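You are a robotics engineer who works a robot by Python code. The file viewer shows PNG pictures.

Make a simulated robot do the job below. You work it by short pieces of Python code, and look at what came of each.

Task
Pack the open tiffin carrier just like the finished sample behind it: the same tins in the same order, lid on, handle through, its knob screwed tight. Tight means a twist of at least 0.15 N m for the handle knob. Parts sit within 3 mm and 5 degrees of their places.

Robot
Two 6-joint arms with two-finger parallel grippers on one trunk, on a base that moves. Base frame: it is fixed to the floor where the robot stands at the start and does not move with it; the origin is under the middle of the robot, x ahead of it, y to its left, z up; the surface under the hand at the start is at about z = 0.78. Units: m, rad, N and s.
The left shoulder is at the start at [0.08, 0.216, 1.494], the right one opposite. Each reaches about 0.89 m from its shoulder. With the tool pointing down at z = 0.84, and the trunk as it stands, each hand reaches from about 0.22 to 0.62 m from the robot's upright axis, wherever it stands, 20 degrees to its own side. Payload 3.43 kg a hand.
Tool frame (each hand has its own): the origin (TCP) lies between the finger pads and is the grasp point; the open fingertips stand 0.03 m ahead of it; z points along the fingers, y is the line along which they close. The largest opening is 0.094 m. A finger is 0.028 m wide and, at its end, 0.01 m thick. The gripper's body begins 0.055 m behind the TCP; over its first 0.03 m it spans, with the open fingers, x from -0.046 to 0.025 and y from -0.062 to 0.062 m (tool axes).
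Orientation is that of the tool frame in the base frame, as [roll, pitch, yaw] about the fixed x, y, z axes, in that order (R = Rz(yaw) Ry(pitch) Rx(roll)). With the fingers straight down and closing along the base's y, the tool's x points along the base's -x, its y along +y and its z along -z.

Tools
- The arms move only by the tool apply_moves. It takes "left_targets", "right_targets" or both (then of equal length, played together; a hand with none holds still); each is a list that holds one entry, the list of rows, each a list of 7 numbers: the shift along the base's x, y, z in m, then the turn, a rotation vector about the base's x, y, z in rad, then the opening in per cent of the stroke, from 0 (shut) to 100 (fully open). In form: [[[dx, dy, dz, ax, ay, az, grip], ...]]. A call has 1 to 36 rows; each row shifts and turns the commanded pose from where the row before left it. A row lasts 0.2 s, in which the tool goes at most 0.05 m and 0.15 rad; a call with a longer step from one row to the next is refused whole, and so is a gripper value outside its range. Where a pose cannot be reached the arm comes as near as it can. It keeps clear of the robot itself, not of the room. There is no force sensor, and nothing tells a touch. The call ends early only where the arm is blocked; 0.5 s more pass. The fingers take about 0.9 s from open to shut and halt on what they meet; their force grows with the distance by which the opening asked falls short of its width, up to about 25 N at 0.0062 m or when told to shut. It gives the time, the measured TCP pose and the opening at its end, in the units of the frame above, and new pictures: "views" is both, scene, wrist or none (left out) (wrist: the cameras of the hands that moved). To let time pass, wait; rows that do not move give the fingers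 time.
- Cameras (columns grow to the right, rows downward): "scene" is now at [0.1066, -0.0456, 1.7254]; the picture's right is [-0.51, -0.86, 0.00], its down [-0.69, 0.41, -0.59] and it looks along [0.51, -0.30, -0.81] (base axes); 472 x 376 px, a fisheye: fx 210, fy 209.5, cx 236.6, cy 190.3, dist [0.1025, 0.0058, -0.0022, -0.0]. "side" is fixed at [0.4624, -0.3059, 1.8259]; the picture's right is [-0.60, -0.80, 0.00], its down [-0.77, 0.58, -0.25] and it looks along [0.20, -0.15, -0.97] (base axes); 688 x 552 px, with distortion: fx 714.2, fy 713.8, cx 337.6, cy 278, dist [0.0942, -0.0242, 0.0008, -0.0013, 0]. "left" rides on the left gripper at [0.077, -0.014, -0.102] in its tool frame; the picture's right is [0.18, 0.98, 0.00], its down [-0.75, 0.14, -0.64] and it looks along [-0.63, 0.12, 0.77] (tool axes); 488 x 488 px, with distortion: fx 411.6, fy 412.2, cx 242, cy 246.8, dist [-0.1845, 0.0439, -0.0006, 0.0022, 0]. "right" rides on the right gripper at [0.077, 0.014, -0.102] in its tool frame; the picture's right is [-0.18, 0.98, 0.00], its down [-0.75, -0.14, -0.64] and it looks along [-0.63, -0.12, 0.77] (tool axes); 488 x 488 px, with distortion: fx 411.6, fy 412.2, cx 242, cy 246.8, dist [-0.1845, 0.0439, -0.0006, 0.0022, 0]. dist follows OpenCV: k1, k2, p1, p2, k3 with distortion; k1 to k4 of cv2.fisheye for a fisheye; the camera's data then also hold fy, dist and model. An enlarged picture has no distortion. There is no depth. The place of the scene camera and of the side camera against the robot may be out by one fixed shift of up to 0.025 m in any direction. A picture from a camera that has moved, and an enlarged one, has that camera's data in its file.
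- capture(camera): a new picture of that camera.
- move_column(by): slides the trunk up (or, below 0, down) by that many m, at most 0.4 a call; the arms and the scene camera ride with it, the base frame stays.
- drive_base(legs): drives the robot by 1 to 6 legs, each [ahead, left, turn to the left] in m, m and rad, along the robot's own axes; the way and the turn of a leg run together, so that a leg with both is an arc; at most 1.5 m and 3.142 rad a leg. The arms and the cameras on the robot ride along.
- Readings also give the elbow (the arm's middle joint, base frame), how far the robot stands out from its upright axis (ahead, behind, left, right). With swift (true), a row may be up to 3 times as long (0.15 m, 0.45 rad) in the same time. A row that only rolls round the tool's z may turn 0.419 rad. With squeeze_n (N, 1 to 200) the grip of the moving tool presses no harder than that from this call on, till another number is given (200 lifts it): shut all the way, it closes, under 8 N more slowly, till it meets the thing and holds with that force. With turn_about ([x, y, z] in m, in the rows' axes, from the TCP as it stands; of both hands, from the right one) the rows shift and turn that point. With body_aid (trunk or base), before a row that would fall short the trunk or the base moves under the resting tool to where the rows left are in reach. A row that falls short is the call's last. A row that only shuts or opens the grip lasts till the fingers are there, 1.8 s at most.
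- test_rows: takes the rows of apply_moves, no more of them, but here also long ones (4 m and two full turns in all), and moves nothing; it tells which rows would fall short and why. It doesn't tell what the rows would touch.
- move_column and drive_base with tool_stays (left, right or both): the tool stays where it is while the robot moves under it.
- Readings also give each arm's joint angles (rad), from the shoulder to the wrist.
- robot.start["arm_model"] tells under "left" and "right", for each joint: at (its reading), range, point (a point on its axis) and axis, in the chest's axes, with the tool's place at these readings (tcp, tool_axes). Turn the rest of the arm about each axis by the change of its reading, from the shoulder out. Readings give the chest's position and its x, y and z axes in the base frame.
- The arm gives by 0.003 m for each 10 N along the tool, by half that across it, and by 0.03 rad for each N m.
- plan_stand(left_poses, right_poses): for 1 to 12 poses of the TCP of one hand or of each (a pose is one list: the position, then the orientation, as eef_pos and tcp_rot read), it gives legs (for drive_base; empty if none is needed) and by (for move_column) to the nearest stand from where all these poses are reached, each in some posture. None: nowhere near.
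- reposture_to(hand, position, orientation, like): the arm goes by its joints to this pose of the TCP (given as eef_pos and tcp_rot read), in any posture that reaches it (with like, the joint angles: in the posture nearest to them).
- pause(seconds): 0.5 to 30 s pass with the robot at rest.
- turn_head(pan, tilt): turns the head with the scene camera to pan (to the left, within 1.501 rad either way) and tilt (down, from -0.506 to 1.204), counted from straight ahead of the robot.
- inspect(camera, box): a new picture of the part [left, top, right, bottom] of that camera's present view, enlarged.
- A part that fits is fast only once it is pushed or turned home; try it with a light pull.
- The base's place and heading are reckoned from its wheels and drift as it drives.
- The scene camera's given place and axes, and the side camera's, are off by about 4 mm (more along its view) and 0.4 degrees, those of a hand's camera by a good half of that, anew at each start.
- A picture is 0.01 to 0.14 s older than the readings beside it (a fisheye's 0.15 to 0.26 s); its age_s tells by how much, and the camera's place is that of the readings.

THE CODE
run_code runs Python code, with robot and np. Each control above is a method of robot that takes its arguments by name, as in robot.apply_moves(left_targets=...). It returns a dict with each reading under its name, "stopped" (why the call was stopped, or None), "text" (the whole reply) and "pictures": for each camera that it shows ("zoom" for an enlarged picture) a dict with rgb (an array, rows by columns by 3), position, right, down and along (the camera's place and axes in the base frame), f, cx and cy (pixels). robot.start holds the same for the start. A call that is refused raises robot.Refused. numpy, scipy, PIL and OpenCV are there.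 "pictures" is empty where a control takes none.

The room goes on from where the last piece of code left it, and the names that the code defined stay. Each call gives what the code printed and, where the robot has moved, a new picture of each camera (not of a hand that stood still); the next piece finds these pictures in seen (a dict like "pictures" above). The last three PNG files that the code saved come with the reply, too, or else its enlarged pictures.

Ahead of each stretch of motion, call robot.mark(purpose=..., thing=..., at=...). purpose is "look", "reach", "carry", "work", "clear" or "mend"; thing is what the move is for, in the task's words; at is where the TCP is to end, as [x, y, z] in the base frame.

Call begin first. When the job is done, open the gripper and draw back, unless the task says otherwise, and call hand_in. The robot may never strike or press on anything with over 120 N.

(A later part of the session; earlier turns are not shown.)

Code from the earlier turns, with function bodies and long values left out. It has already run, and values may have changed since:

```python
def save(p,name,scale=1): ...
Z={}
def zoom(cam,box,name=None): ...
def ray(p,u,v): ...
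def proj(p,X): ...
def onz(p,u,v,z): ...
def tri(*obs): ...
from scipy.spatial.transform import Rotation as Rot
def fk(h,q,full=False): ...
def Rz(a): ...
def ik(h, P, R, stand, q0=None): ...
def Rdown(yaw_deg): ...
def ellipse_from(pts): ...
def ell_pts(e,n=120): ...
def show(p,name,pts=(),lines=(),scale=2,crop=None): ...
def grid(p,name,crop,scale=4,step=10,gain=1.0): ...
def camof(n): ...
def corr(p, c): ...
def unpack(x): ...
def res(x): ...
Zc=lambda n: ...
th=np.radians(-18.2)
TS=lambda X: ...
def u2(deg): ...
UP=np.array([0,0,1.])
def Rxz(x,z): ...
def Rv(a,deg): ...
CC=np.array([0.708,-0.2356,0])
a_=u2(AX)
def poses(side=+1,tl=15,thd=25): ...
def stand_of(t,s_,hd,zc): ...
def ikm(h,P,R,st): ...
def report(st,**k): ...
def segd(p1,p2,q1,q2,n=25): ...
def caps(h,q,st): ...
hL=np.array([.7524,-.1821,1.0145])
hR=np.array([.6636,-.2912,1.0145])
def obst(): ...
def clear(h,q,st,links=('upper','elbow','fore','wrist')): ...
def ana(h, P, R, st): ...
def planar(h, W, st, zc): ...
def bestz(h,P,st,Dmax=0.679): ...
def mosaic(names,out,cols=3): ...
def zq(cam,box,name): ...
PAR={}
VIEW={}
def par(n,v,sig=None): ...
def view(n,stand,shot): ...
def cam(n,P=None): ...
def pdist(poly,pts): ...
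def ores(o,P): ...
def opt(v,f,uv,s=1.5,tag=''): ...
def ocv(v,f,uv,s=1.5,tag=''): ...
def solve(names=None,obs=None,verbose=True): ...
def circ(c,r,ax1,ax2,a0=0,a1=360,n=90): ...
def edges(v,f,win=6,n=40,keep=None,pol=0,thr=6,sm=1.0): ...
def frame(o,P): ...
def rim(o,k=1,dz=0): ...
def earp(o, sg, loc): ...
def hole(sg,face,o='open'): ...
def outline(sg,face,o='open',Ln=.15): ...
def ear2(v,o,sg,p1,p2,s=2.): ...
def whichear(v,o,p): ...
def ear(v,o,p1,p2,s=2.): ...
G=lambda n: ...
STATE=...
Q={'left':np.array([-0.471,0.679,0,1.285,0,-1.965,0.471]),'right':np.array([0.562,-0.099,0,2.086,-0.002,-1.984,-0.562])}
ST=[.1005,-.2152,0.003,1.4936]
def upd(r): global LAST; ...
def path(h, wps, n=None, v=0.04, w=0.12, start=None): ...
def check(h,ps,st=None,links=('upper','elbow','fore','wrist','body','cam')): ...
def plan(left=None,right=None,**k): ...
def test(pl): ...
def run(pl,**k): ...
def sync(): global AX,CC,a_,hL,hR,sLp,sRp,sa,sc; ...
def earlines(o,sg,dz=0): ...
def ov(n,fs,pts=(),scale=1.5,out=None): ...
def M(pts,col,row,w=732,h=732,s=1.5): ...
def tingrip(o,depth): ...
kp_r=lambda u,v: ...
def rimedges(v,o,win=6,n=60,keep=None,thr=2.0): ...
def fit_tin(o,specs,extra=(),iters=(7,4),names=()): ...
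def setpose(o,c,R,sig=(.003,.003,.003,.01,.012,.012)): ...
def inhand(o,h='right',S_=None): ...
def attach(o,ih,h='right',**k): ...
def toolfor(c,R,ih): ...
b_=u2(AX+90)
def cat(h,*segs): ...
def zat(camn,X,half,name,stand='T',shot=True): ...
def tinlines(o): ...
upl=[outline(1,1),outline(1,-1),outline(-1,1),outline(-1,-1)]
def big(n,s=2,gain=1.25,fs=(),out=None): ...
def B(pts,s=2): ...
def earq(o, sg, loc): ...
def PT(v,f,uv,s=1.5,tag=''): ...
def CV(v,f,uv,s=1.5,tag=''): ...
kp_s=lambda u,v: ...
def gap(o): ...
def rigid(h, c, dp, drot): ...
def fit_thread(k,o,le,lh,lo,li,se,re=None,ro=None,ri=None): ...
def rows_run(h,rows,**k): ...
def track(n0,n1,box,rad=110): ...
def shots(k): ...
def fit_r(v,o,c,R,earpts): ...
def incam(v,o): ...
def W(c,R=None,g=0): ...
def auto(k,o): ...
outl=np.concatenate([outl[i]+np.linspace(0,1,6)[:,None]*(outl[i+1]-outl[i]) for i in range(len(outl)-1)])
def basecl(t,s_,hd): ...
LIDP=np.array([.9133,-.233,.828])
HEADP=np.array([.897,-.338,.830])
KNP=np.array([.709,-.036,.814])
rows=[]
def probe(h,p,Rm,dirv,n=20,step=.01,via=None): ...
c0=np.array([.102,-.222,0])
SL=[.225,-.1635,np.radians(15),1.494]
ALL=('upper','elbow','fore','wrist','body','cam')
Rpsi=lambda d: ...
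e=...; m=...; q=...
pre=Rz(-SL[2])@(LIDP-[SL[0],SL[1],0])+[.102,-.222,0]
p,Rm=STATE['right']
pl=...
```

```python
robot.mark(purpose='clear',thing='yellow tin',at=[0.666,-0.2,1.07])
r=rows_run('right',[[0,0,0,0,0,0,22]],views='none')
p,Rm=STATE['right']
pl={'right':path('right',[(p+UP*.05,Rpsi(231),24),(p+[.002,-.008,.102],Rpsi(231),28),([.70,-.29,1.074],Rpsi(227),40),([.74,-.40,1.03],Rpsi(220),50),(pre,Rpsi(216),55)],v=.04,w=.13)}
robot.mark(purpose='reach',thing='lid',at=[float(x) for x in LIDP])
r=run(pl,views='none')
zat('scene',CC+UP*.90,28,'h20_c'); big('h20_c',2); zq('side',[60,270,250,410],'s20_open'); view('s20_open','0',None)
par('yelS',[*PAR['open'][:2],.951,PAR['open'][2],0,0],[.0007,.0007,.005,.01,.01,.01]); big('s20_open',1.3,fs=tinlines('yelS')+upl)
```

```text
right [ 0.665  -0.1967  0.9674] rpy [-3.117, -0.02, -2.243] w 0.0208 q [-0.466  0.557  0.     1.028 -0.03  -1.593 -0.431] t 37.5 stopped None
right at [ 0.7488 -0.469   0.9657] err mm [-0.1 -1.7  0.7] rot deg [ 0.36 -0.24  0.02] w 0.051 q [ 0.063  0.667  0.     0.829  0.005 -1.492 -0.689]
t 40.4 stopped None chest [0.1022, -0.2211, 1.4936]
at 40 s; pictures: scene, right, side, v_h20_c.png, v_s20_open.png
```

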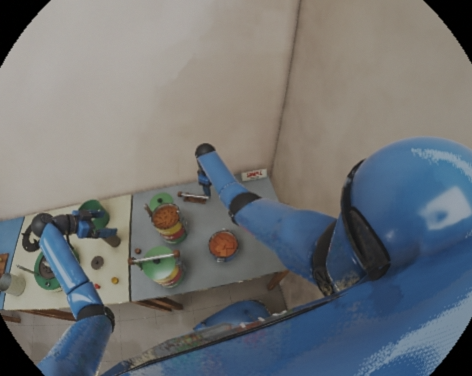

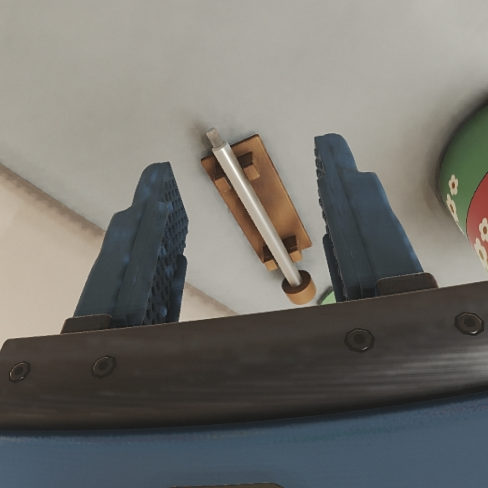

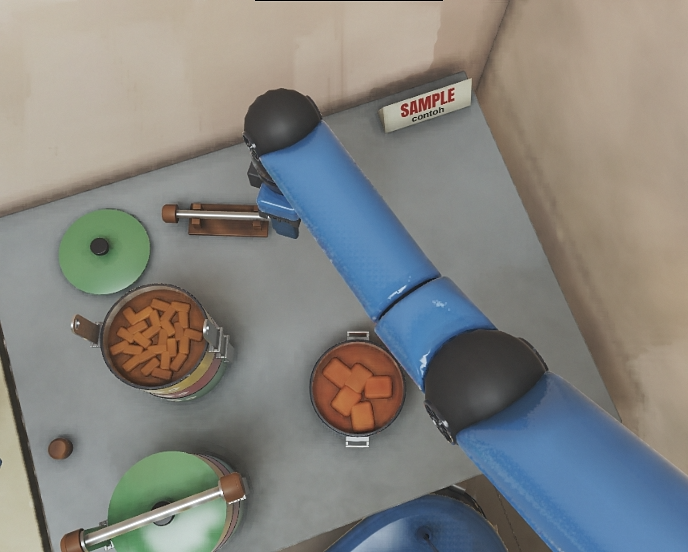

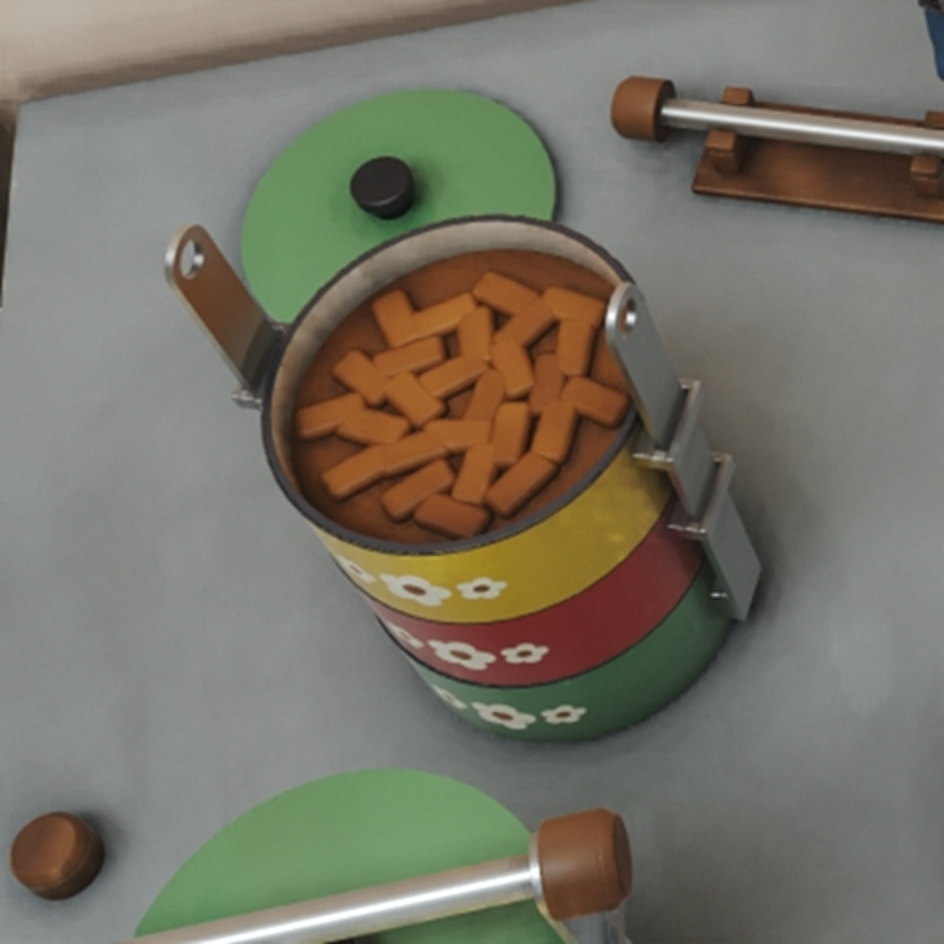

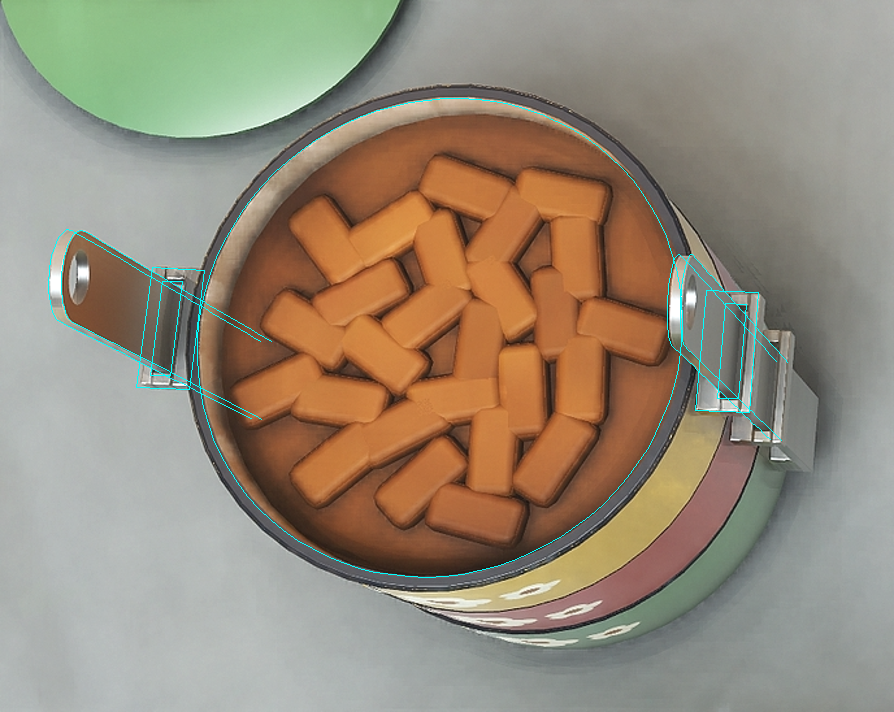

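```python
zq('right',[190,115,270,195],'r20_tip'); view('r20_tip','T','r20'); zq('right',[255,235,335,315],'r20_head'); view('r20_head','T','r20')
r=upd(robot.drive_base(legs=[[0.130,0.042,0.262]],tool_stays='left')); print(r['text'])
big('r20_tip',1.5); big('r20_head',1.5)
```

```text
time_s: 43.9
left_eef_pos: [0.7076, -0.0182, 1.0996]
left_tcp_rot: [3.141, 0.677, 1.892]
left_gripper_width: 0.0939
left_joint angles: [-0.188, 0.237, 0.0, 1.798, 0.672, -1.785, -1.098]
left_elbow: [0.3691, 0.078, 1.1531]
right_eef_pos: [0.9163, -0.2282, 0.9656]
right_tcp_rot: [3.138, 0.007, -2.24]
right_gripper_width: 0.051
right_joint angles: [0.063, 0.665, 0.0, 0.831, 0.003, -1.492, -0.689]
right_elbow: [0.6114, -0.2944, 1.2282]
trunk travel left (down, up): [-0.825, 0.015]
robot x, y, heading: [0.2266, -0.1602, 0.269]
stands out: [0.694, 0.39, 0.324, 0.342]
chest position: [0.2281, -0.1622, 1.4937]
chest axes: [[0.963, 0.2697, 0.0002], [-0.2697, 0.963, 0.0005], [0.0, -0.0005, 1.0]]
head pan, tilt: [-0.538, 0.939]
at 44 s; pictures: scene, right, left, side, v_r20_tip.png, v_r20_head.png
```

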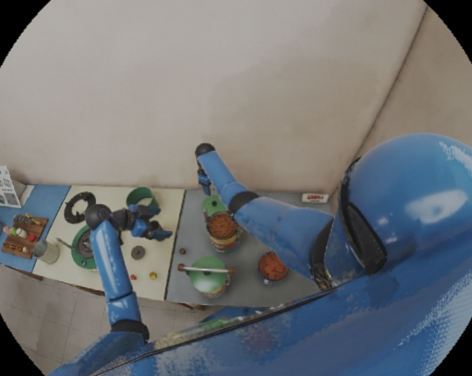

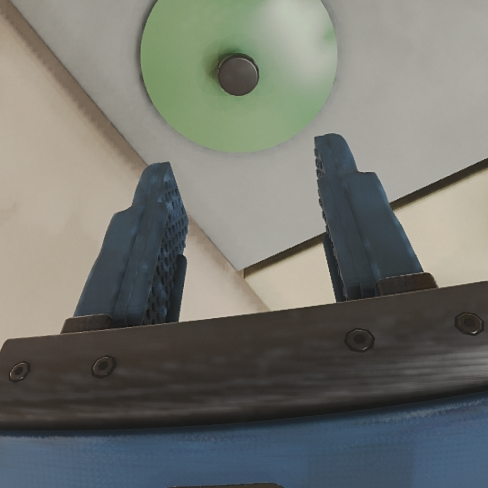

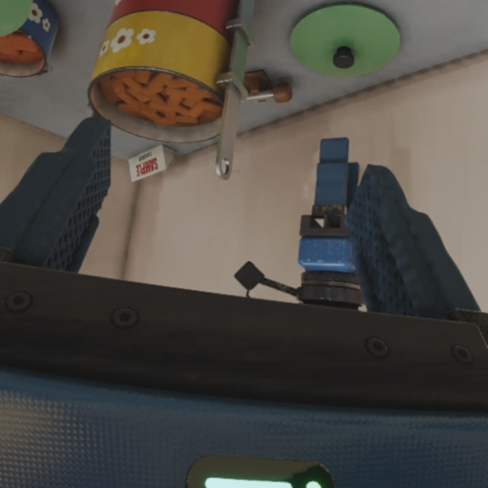

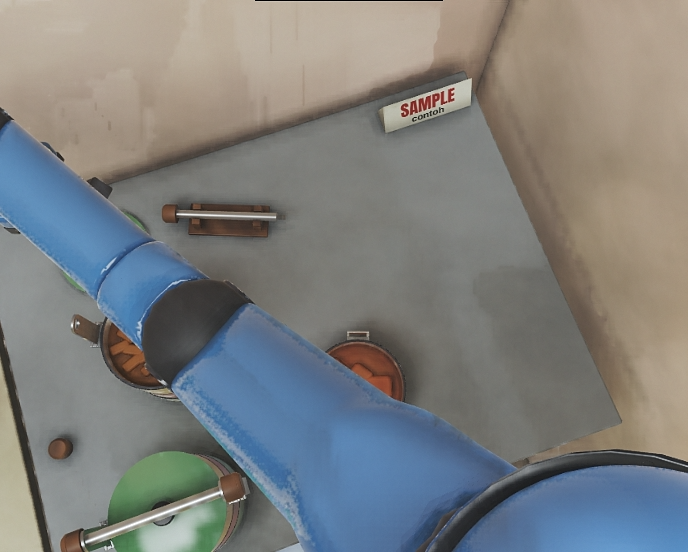

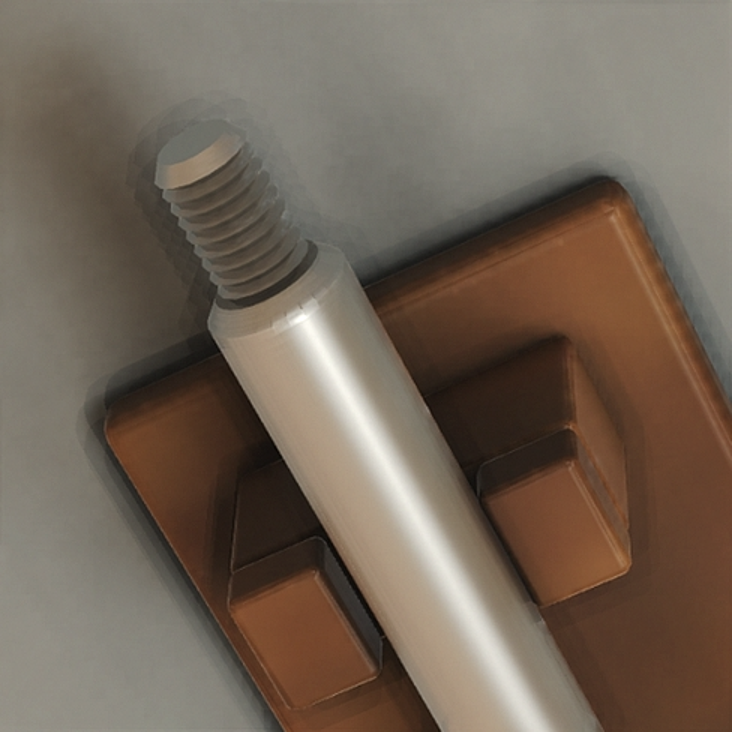

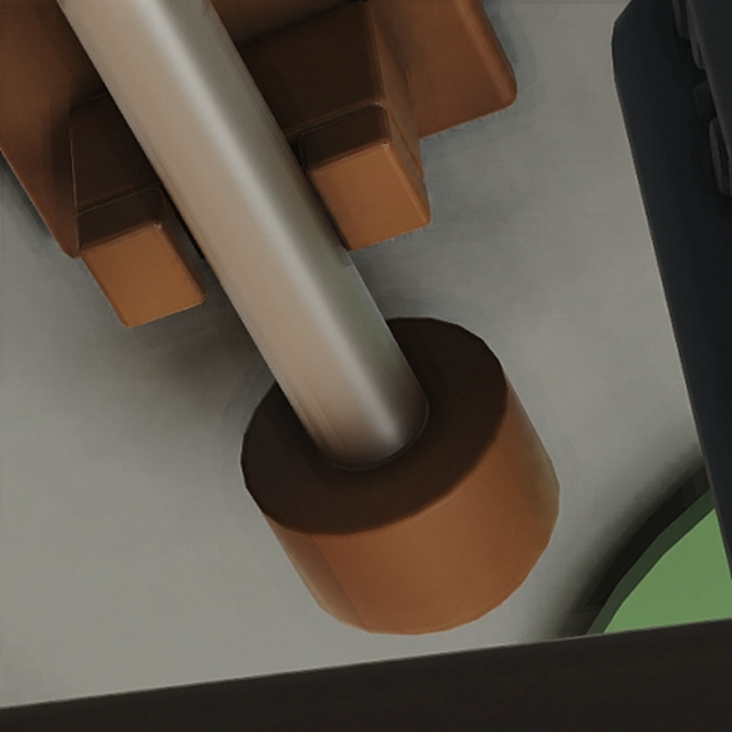

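```python
par('odo_L',[0,0,0],[.006,.006,.01])
zq('right',[125,0,355,170],'r21_lid'); view('r21_lid','L','r21'); zq('left',[280,0,410,90],'l21_lid'); view('l21_lid','L','l21')
zat('left',hL,40,'l21_h',stand='L'); zat('scene',CC+UP*.98,30,'h21_c',stand='L')
par('lid',[.9133,-.233,.789,0,0,0]); par('lidd',[.0645,.003,.025,.013,.009])  # radius, disc thickness, knob top over disc top, cap radius, cap thickness
def lidc(o,what):
    def f(P):
        c,R=frame(o,P); d=P['lidd']; r_,z={'top':(d[0],0),'bot':(d[0],-d[1]),'cap':(d[3],d[2]-.001),'capb':(d[3],d[2]-d[4])}[what]
        return circ(c+R[:,2]*z,r_,R[:,0],R[:,1])
    return f
lidl=lambda o:[lidc(o,w) for w in('top','bot','cap','capb')]
big('r21_lid',2,fs=lidl('lid')); big('l21_lid',2,fs=lidl('lid')); mosaic([ov('l21_h',[hole(1,1),outline(1,1)],scale=1.5),ov('h21_c',[hole(1,0),hole(-1,0),rim('yelS',1)],scale=1.5)],'v_m.png',2)
```

```text
at 44 s; pictures: v_r21_lid.png, v_l21_lid.png, v_m.png
```

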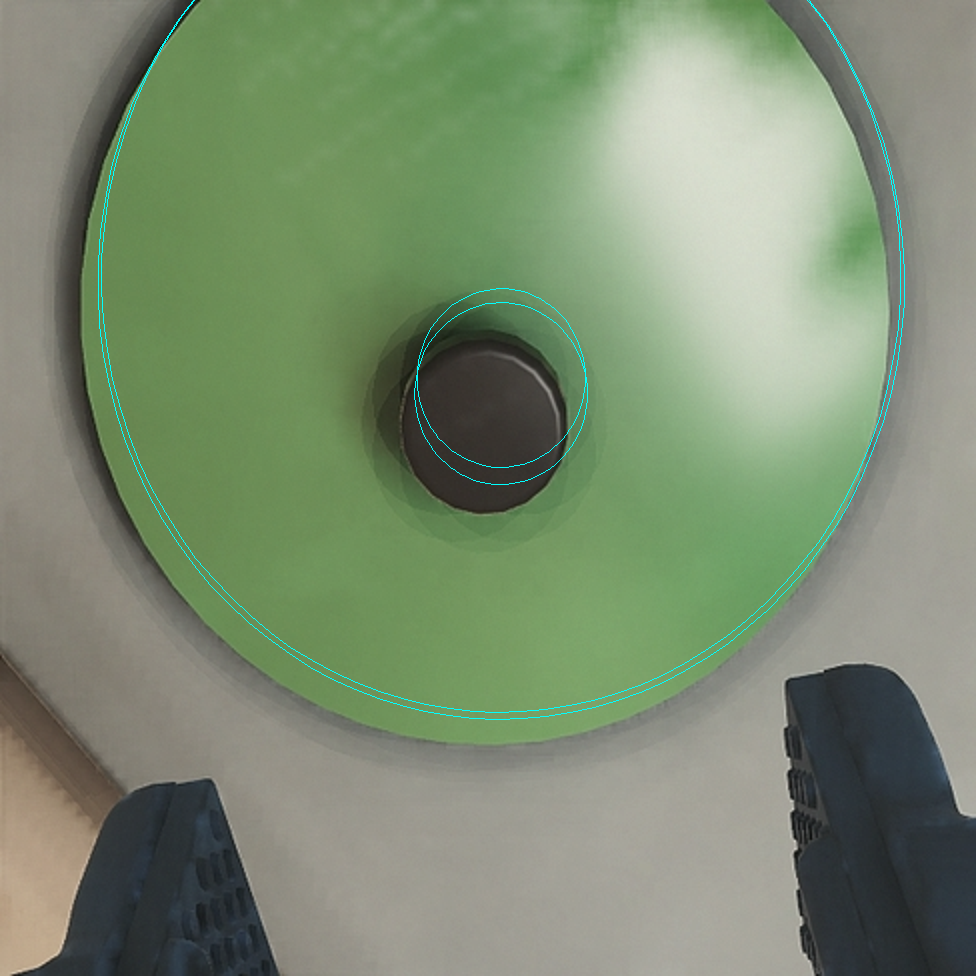

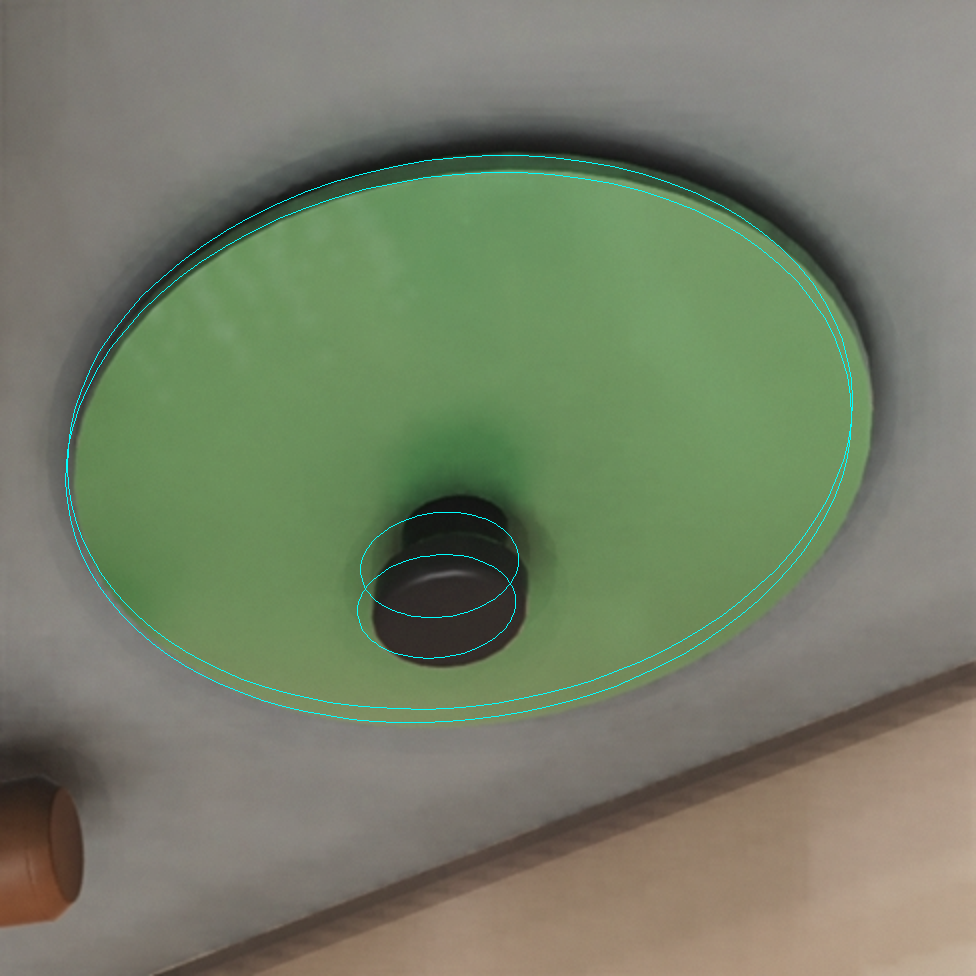

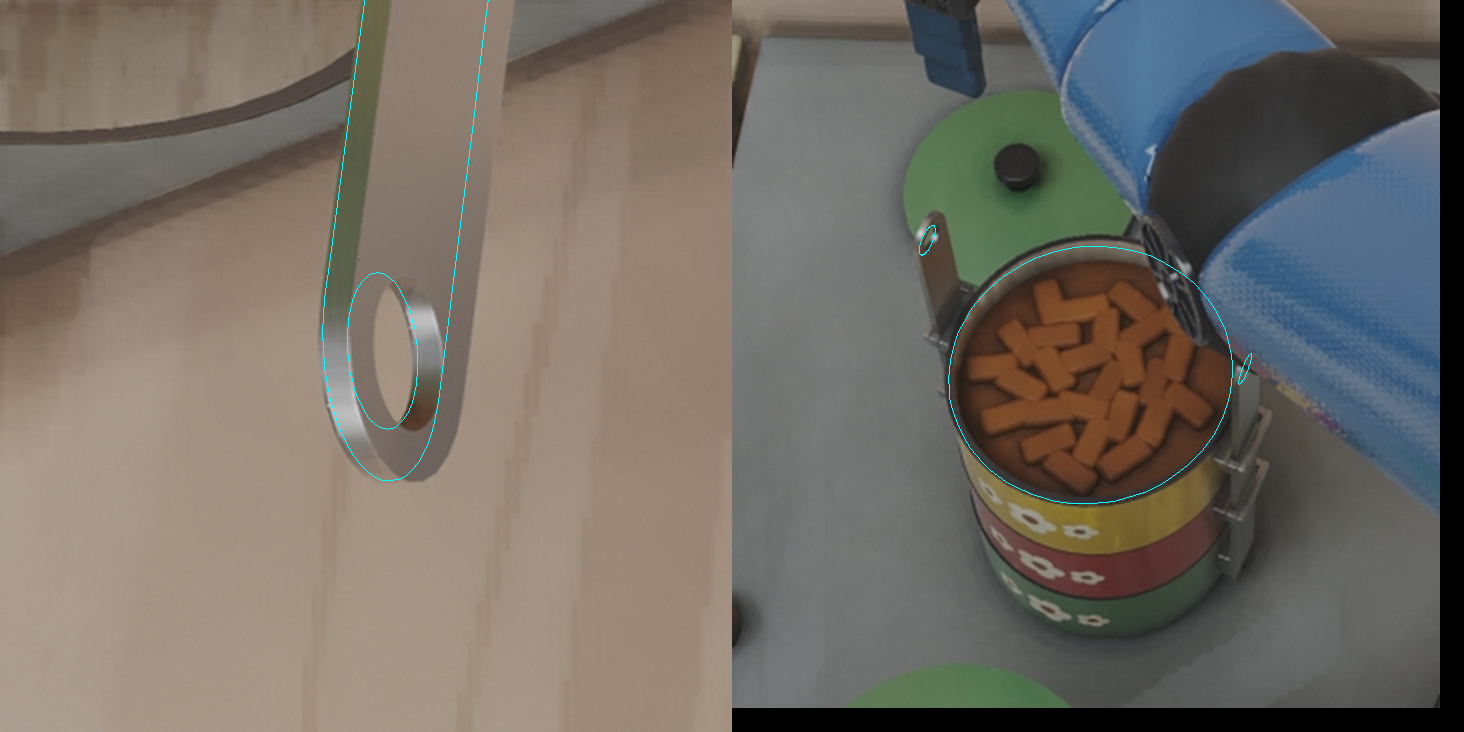

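```python
par('lid',[.9133,-.233,.789,0,0,0],[.003,.003,.003,1e-4,1e-4,1e-4]); par('lidd',[.0648,.003,.027,.0125,.007],[.001,.001,.003,.001,.003])
par('shot_r21',np.zeros(6),[.004,.004,.0015]+[.002]*3)
ob=[CV('r21_lid',lidc('lid','top'),B([(82,320),(130,505),(300,692),(480,745),(700,675),(830,540),(889,300),(830,80),(135,105)]),1.5),
CV('r21_lid',lidc('lid','cap'),B([(402,425),(484,514),(567,425),(425,487),(545,487)]),1.5),
CV('l21_lid',lidc('lid','top'),B([(75,480),(500,171),(873,405),(420,727),(200,270),(760,228),(170,650),(720,640)]),1.5),
CV('l21_lid',lidc('lid','bot'),B([(520,153),(300,195),(700,180)]),1.5),
CV('l21_lid',lidc('lid','cap'),B([(440,667),(373,615),(526,607),(395,652),(500,648)]),1.5),CV('l21_lid',lidc('lid','capb'),B([(455,535),(405,550),(505,545)]),2),
CV('l2_lid',lidc('lid','top'),B([(52,340),(390,99),(659,280),(330,525),(130,190),(570,140),(540,465)],1.5),1.5),CV('l2_lid',lidc('lid','cap'),B([(333,479),(279,437),(395,430)],1.5),1.5),
CV('s_lid',lidc('lid','top'),[(118,290),(350,71),(561,260),(325,494),(175,150),(500,130)],1.5),CV('s_lid',lidc('lid','cap'),[(268,257),(312,213),(280,227)],1.5),
CV('l21_h',hole(1,1),B([(405,277),(442,355),(414,431),(374,350)],1.5),1),CV('l21_h',outline(1,1),B([(390,5),(352,335),(515,5),(415,483)],1.5),1.5),
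PT('h21_c',lambda P:hole(1,0)(P)[:-1].mean(0),B([(931-732,236)],1.5),1.)]
solve(['lid','lidd','odo_L','shot_r21','shot_l21','shot_h21'],ob)
def asread(X,shot,stand='L'):
    # where the arm of that shot believes the world point X to be
    o=PAR['odo_'+stand]; c0=np.array([.1,-.2,0]); Y=Rz(-o[2])@(np.array(X)-c0-[o[0],o[1],0])+c0
    v=[n for n in VIEW if VIEW[n][2]==shot][0]; pc=Z[v]['position']; e=PAR['shot_'+shot]
    return Rot.from_rotvec(-e[3:]).as_matrix()@(Y-pc-e[:3])+pc
lk=PAR['lid'][:3]+UP*PAR['lidd'][2]; lkr=asread(lk,'r21'); print(lk,lkr)
LG=lkr+UP*(.03-.017)
for zc in(1.405,1.40,1.395):
    st=ST[:3]+[zc]; q,e,m=ik('right',LG,Rpsi(231),st,Q['right']); print(zc,q,e,clear('right',q,st,('upper','elbow','fore')))
print(clear('left',Q['left'],ST[:3]+[1.40],ALL))
```

```text
cost 14.3 n 94
  lid [ 0.9136 -0.2327  0.788  -0.      0.      0.    ] +- [0.0003 0.0003 0.0004 0.0001 0.0001 0.0001]
  lidd [0.0656 0.003  0.0268 0.0126 0.0067] +- [0.0001 0.0004 0.0004 0.0002 0.0006]
  odo_L [-0.0025  0.001  -0.0002] +- [0.0006 0.0025 0.003 ]
  shot_r21 [-0.0024 -0.0018  0.0006 -0.0001 -0.0003 -0.    ] +- [0.0009 0.001  0.0009 0.0019 0.002  0.002 ]
  shot_l21 [-0.0001 -0.0001  0.0005 -0.0008  0.0005 -0.0002] +- [0.0004 0.0004 0.0004 0.0011 0.0009 0.0012]
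  shot_h21 [ 0.0001  0.0001  0.      0.0007 -0.0006  0.0004] +- [0.0004 0.0004 0.0004 0.0011 0.0009 0.0012]
r21_lid: 1.1 | r21_lid: 0.6 | l21_lid: 1.0 | l21_lid: 1.0 | l21_lid: 0.7 | l21_lid: 0.2 | l2_lid: 0.9 | l2_lid: 0.6 | s_lid: 1.6 | s_lid: 1.1 | l21_h: 0.5 | l21_h: 1.1 | h21_c: 0.4
[ 0.9136 -0.2327  0.8148] [ 0.9184 -0.2316  0.8142]
1.405 [ 0.0614  0.7854  0.      0.4378  0.0001 -1.2234 -0.6825] 1.414093433663933e-09 (np.float64(0.055794753281639256), 'fore-uL')
1.4 [ 0.0614  0.7617  0.      0.5016  0.0001 -1.2636 -0.6825] 1.4752545933147261e-12 (np.float64(0.04637330522882177), 'fore-uR')
1.395 [ 0.0614  0.7439  0.      0.5531  0.0001 -1.2973 -0.6825] 4.886993182855031e-09 (np.float64(0.03838796833060995), 'fore-uR')
(np.float64(0.07714782986525621), 'body-sh')
at 44 s; pictures: none, as the robot has not moved
```

```python
robot.mark(purpose='reach',thing='lid',at=[float(x) for x in LG])
r=upd(robot.move_column(by=-0.091)); print(r['text'])
zq('right',[60,0,420,300],'r22_lid'); view('r22_lid','L','r22'); PAR['shot_r22']=PAR['shot_r21'].copy(); big('r22_lid',2,fs=lidl('lid'))
```

```text
time_s: 45.6
left_eef_pos: [0.7074, -0.0176, 1.0092]
left_tcp_rot: [3.137, 0.678, 1.892]
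left_gripper_width: 0.0939
left_joint angles: [-0.19, 0.236, 0.0, 1.792, 0.672, -1.78, -1.103]
left_elbow: [0.3657, 0.0811, 1.0622]
right_eef_pos: [0.9169, -0.2269, 0.8742]
right_tcp_rot: [3.138, 0.007, -2.24]
right_gripper_width: 0.051
right_joint angles: [0.063, 0.668, 0.0, 0.815, 0.005, -1.48, -0.689]
right_elbow: [0.6109, -0.2927, 1.1456]
trunk travel left (down, up): [-0.734, 0.106]
robot x, y, heading: [0.2266, -0.1602, 0.269]
stands out: [0.695, 0.39, 0.324, 0.342]
chest position: [0.2261, -0.1607, 1.4052]
chest axes: [[0.963, 0.2696, 0.0], [-0.2696, 0.963, 0.0], [0.0, 0.0, 1.0]]
head pan, tilt: [-0.538, 0.939]
at 46 s; pictures: scene, right, left, side, v_r22_lid.png
```

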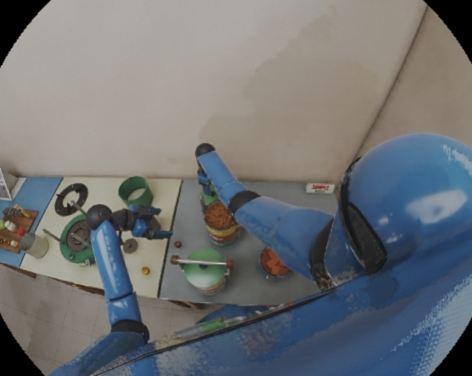

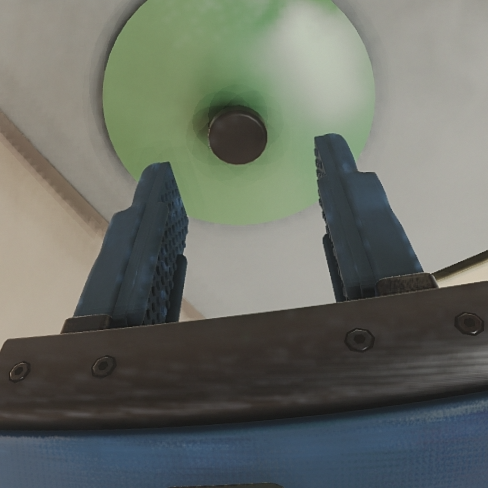

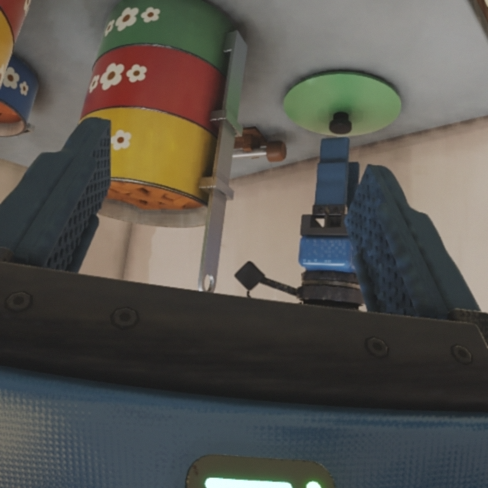

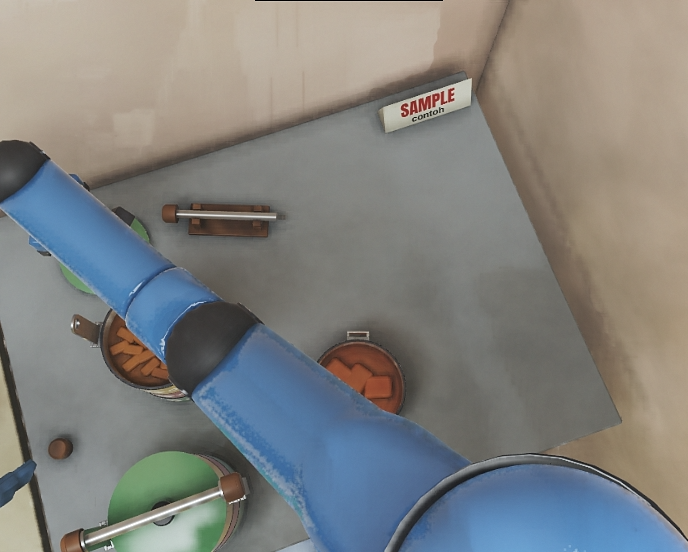

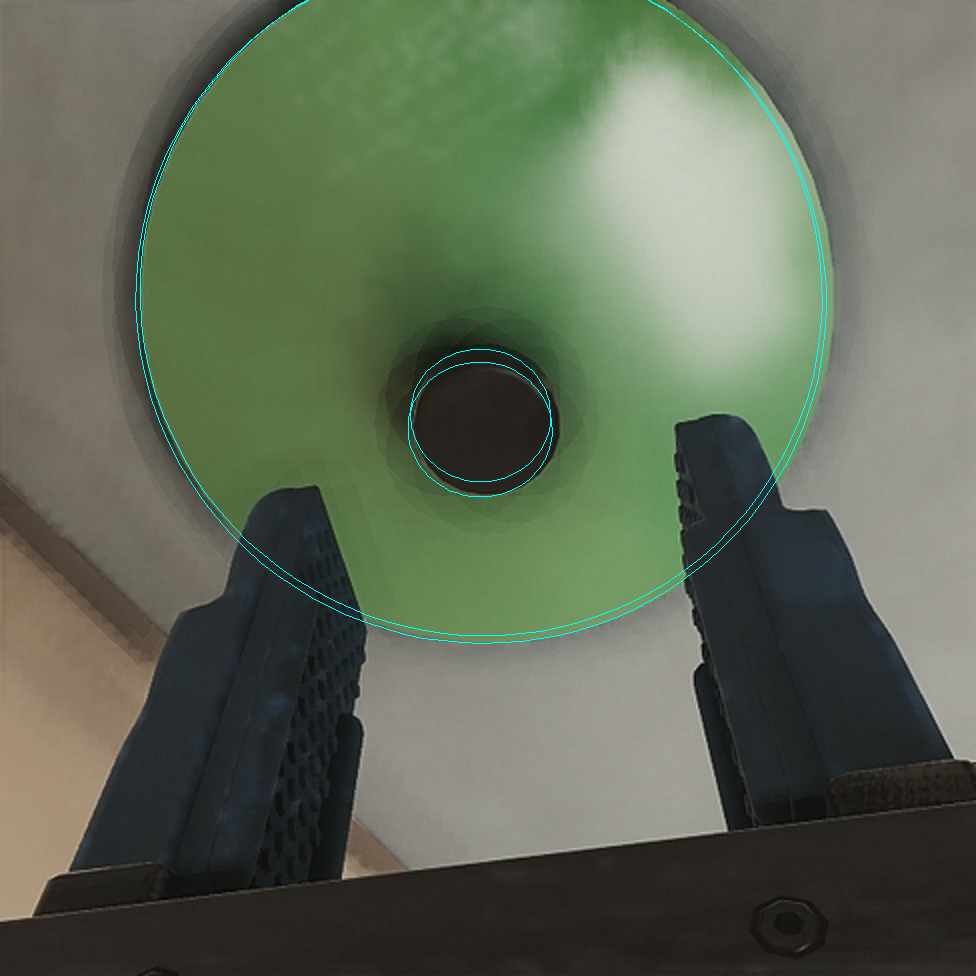

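```python
LG2=LG+b_*.0009-a_*.0002
rows,ps=path('right',[(LG2,Rpsi(231),42)],n=4); rows.append([0,0,0,0,0,0,0]); ps.append(ps[-1])
check('right',ps,links=('upper','elbow','fore'))
r=run({'right':(rows,ps)},views='none')
zq('right',[20,0,480,330],'r23_lid'); view('r23_lid','L','r23'); PAR['shot_r23']=PAR['shot_r21'].copy(); big('r23_lid',2,fs=lidl('lid'))
zq('left',[270,50,420,200],'l23_lid'); view('l23_lid','L','l23'); big('l23_lid',1.5)
```

```text
right 5 rows; ik err 0.0000 margin 0.38 clear 0.042 fore-uR q end [ 0.06  0.8   0.    0.41  0.   -1.21 -0.68]
right at [ 0.9187 -0.233   0.8268] err mm [ 1.1 -1.8 -0.4] rot deg [-0.31 -0.01 -0.32] w 0.0246 q [ 0.07   0.763  0.     0.49  -0.003 -1.257 -0.681]
t 47.5 stopped None chest [0.2282, -0.1603, 1.4021]
at 48 s; pictures: scene, right, side, v_r23_lid.png, v_l23_lid.png
```

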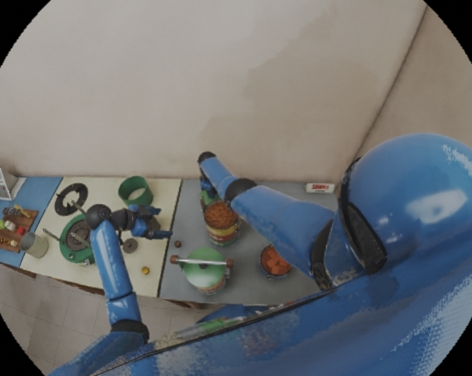

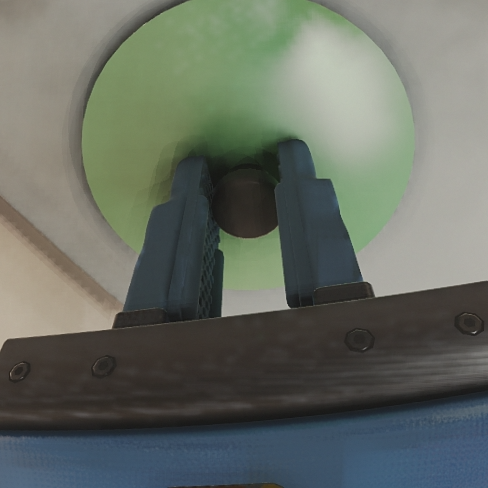

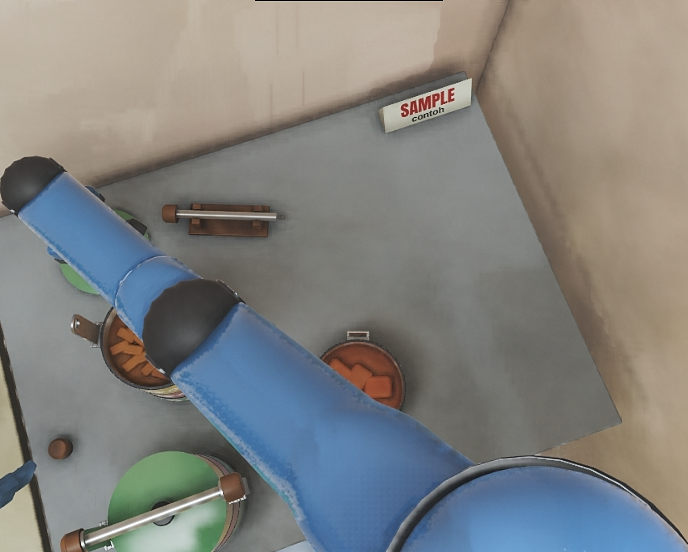

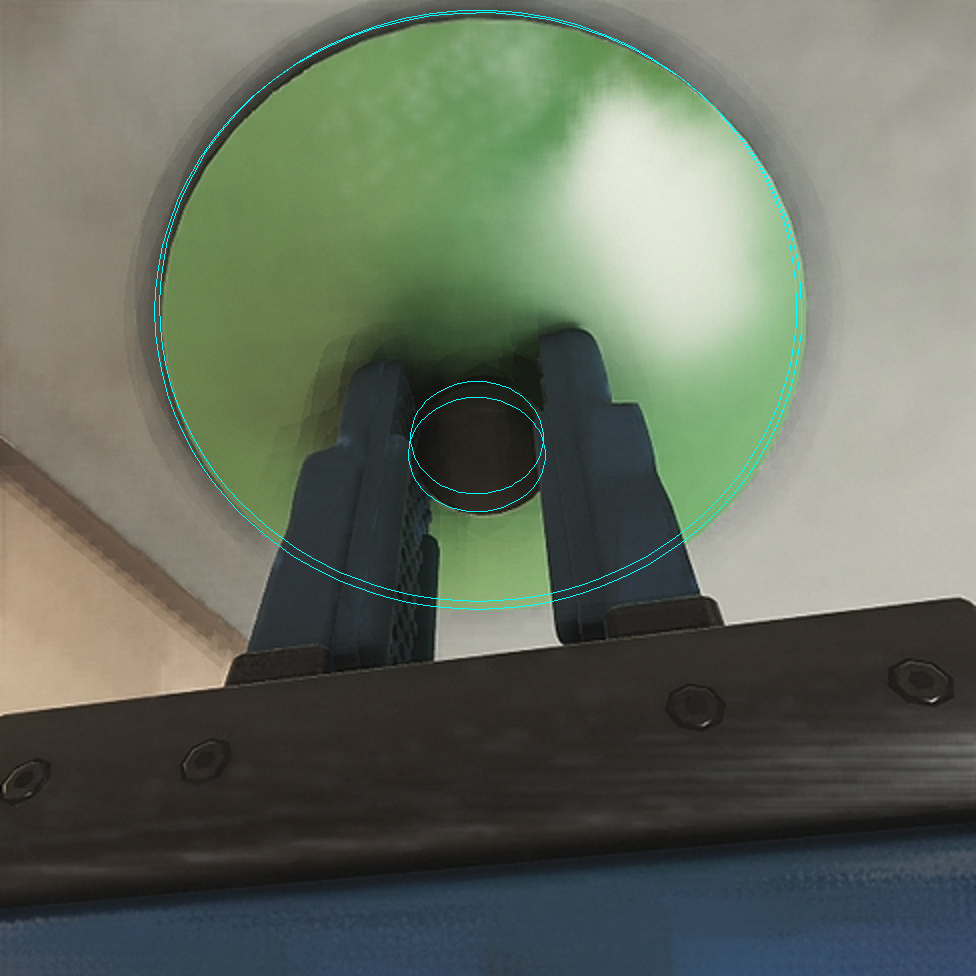

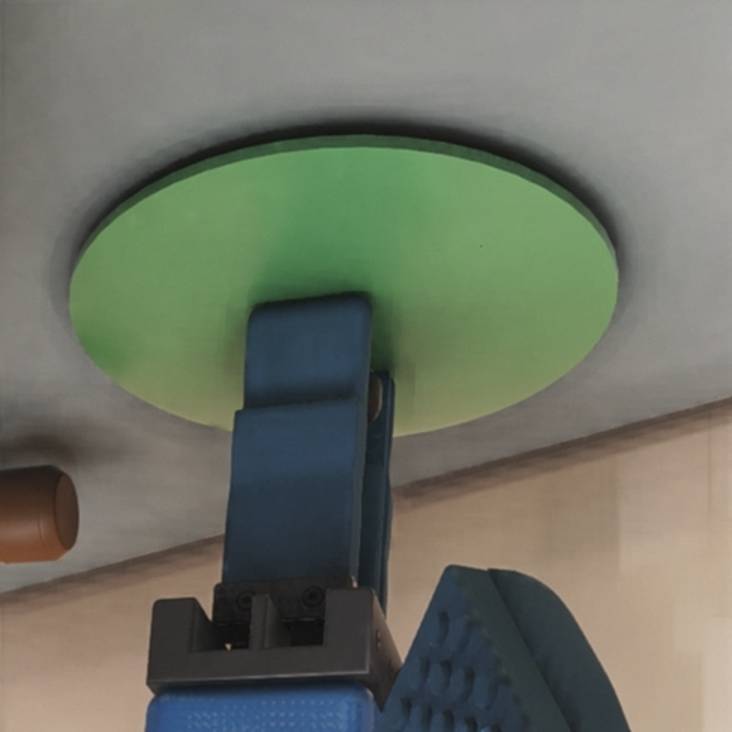

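```python
setpose('lid23',PAR['lid'][:3]+[0.0003,.0008,0],np.eye(3))
ihl=inhand('lid23'); print(ihl[0])
ROFF=STATE['right'][0]-PAR['lid23'][:3]; print(ROFF)
robot.mark(purpose='carry',thing='lid',at=[float(CC[0]+ROFF[0]),float(CC[1]+ROFF[1]),0.993])
r=upd(robot.move_column(by=0.10)); print(STATE['right'][0],ST)
Rl0=STATE['right'][1]
def WL(c,z): return (np.array([c[0],c[1],z])+ROFF,Rl0,0)
pl={'right':path('right',[WL([.875,-.29],.95),WL(CC-b_*.115,.974),WL(CC-b_*.045,.975)],v=.035)}
check('right',pl['right'][1])
r=run(pl,views='none')
attach('lid24',ihl)
zq('right',[0,0,488,330],'r24_lid'); view('r24_lid','L','r24'); PAR['shot_r24']=PAR['shot_r21'].copy(); big('r24_lid',2,fs=lidl('lid24')+upl+[rim('yelS',1)])
zat('left',CC+UP*.975,125,'l24_lid',stand='L'); big('l24_lid',2,fs=lidl('lid24')+upl+[rim('yelS',1)])
```

```text
[0.0021 0.0046 0.0388]
[ 0.0048 -0.0011  0.0388]
[ 0.9187 -0.2325  0.9258] [0.229, -0.1601, 0.269, 1.5029]
right 8 rows; ik err 0.0000 margin 0.10 clear 0.050 body-uL q end [ 0.07  0.14  0.    1.76 -0.01 -1.91 -0.68]
right at [ 0.755  -0.2652  1.0138] err mm [0.1 2.  0. ] rot deg [ 0.29 -0.    0.17] w 0.0248 q [ 0.07   0.145  0.     1.761 -0.002 -1.906 -0.682]
t 52.0 stopped None chest [0.2274, -0.1592, 1.5016]
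at 52 s; pictures: scene, right, left, side, v_r24_lid.png, v_l24_lid.png
```

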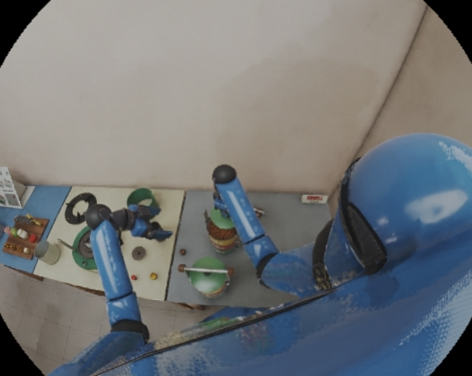

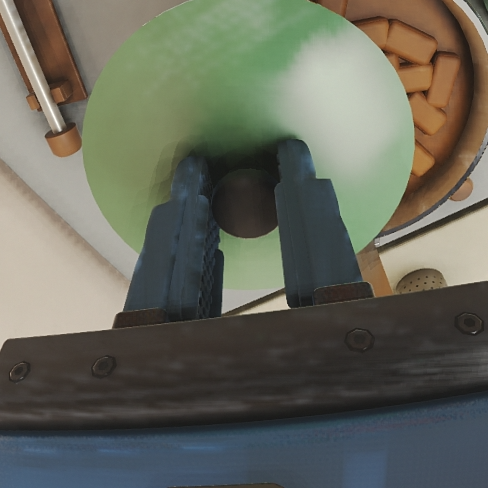

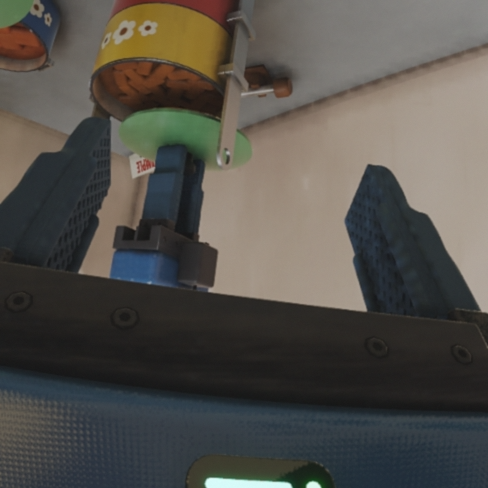

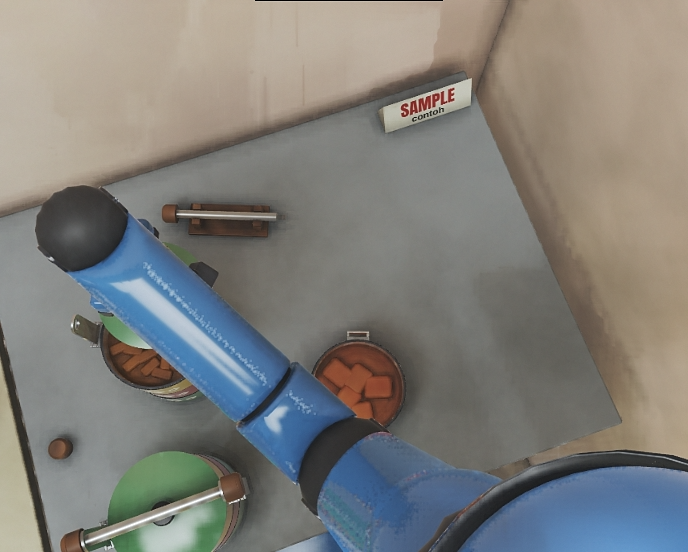

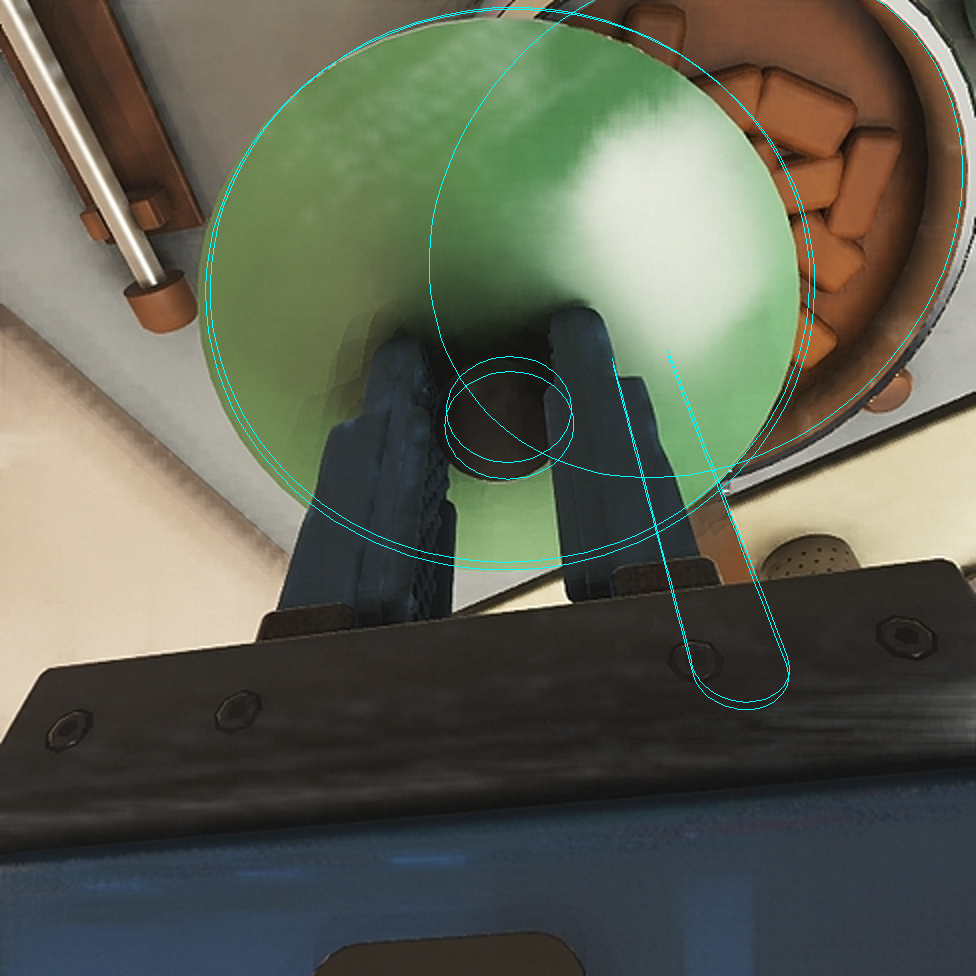

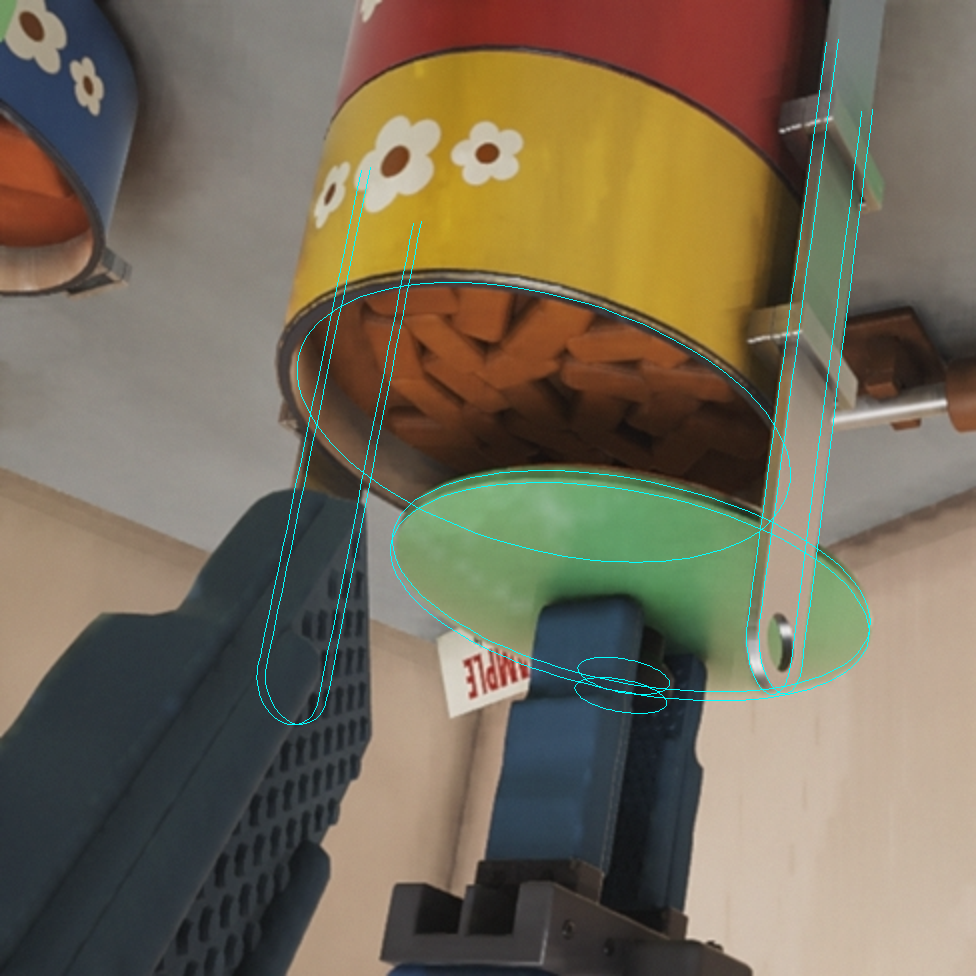

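```python
c,_=frame('lid24',PAR); p,Rm=STATE['right']
tgt=np.array([CC[0],CC[1],.966]); d=tgt-c
r=run({'right':path('right',[(p+d*[.85,.85,.3],Rm,0),(p+d,Rm,0)],n=5)},views='none')
attach('lid25',ihl); print(PAR['lid25'])
zq('right',[20,0,480,330],'r25_lid'); view('r25_lid','L','r25'); PAR['shot_r25']=PAR['shot_r21'].copy(); big('r25_lid',2)
zat('left',CC+UP*.97,95,'l25_lid',stand='L'); big('l25_lid',2)
zat('side',CC+UP*.96,62,'s25_lid'); big('s25_lid',1.5)
```

```text
right at [ 0.72   -0.2401  1.0051] err mm [-0.1 -1.2  0.3] rot deg [-0.13  0.02 -0.11] w 0.0248 q [-0.017  0.066  0.     1.833 -0.003 -1.897 -0.595]
t 53.3 stopped None chest [0.2274, -0.1592, 1.5016]
[ 0.7152 -0.2389  0.9663  0.001   0.0028  0.0003]
at 53 s; pictures: scene, right, side, v_r25_lid.png, v_l25_lid.png, v_s25_lid.png
```

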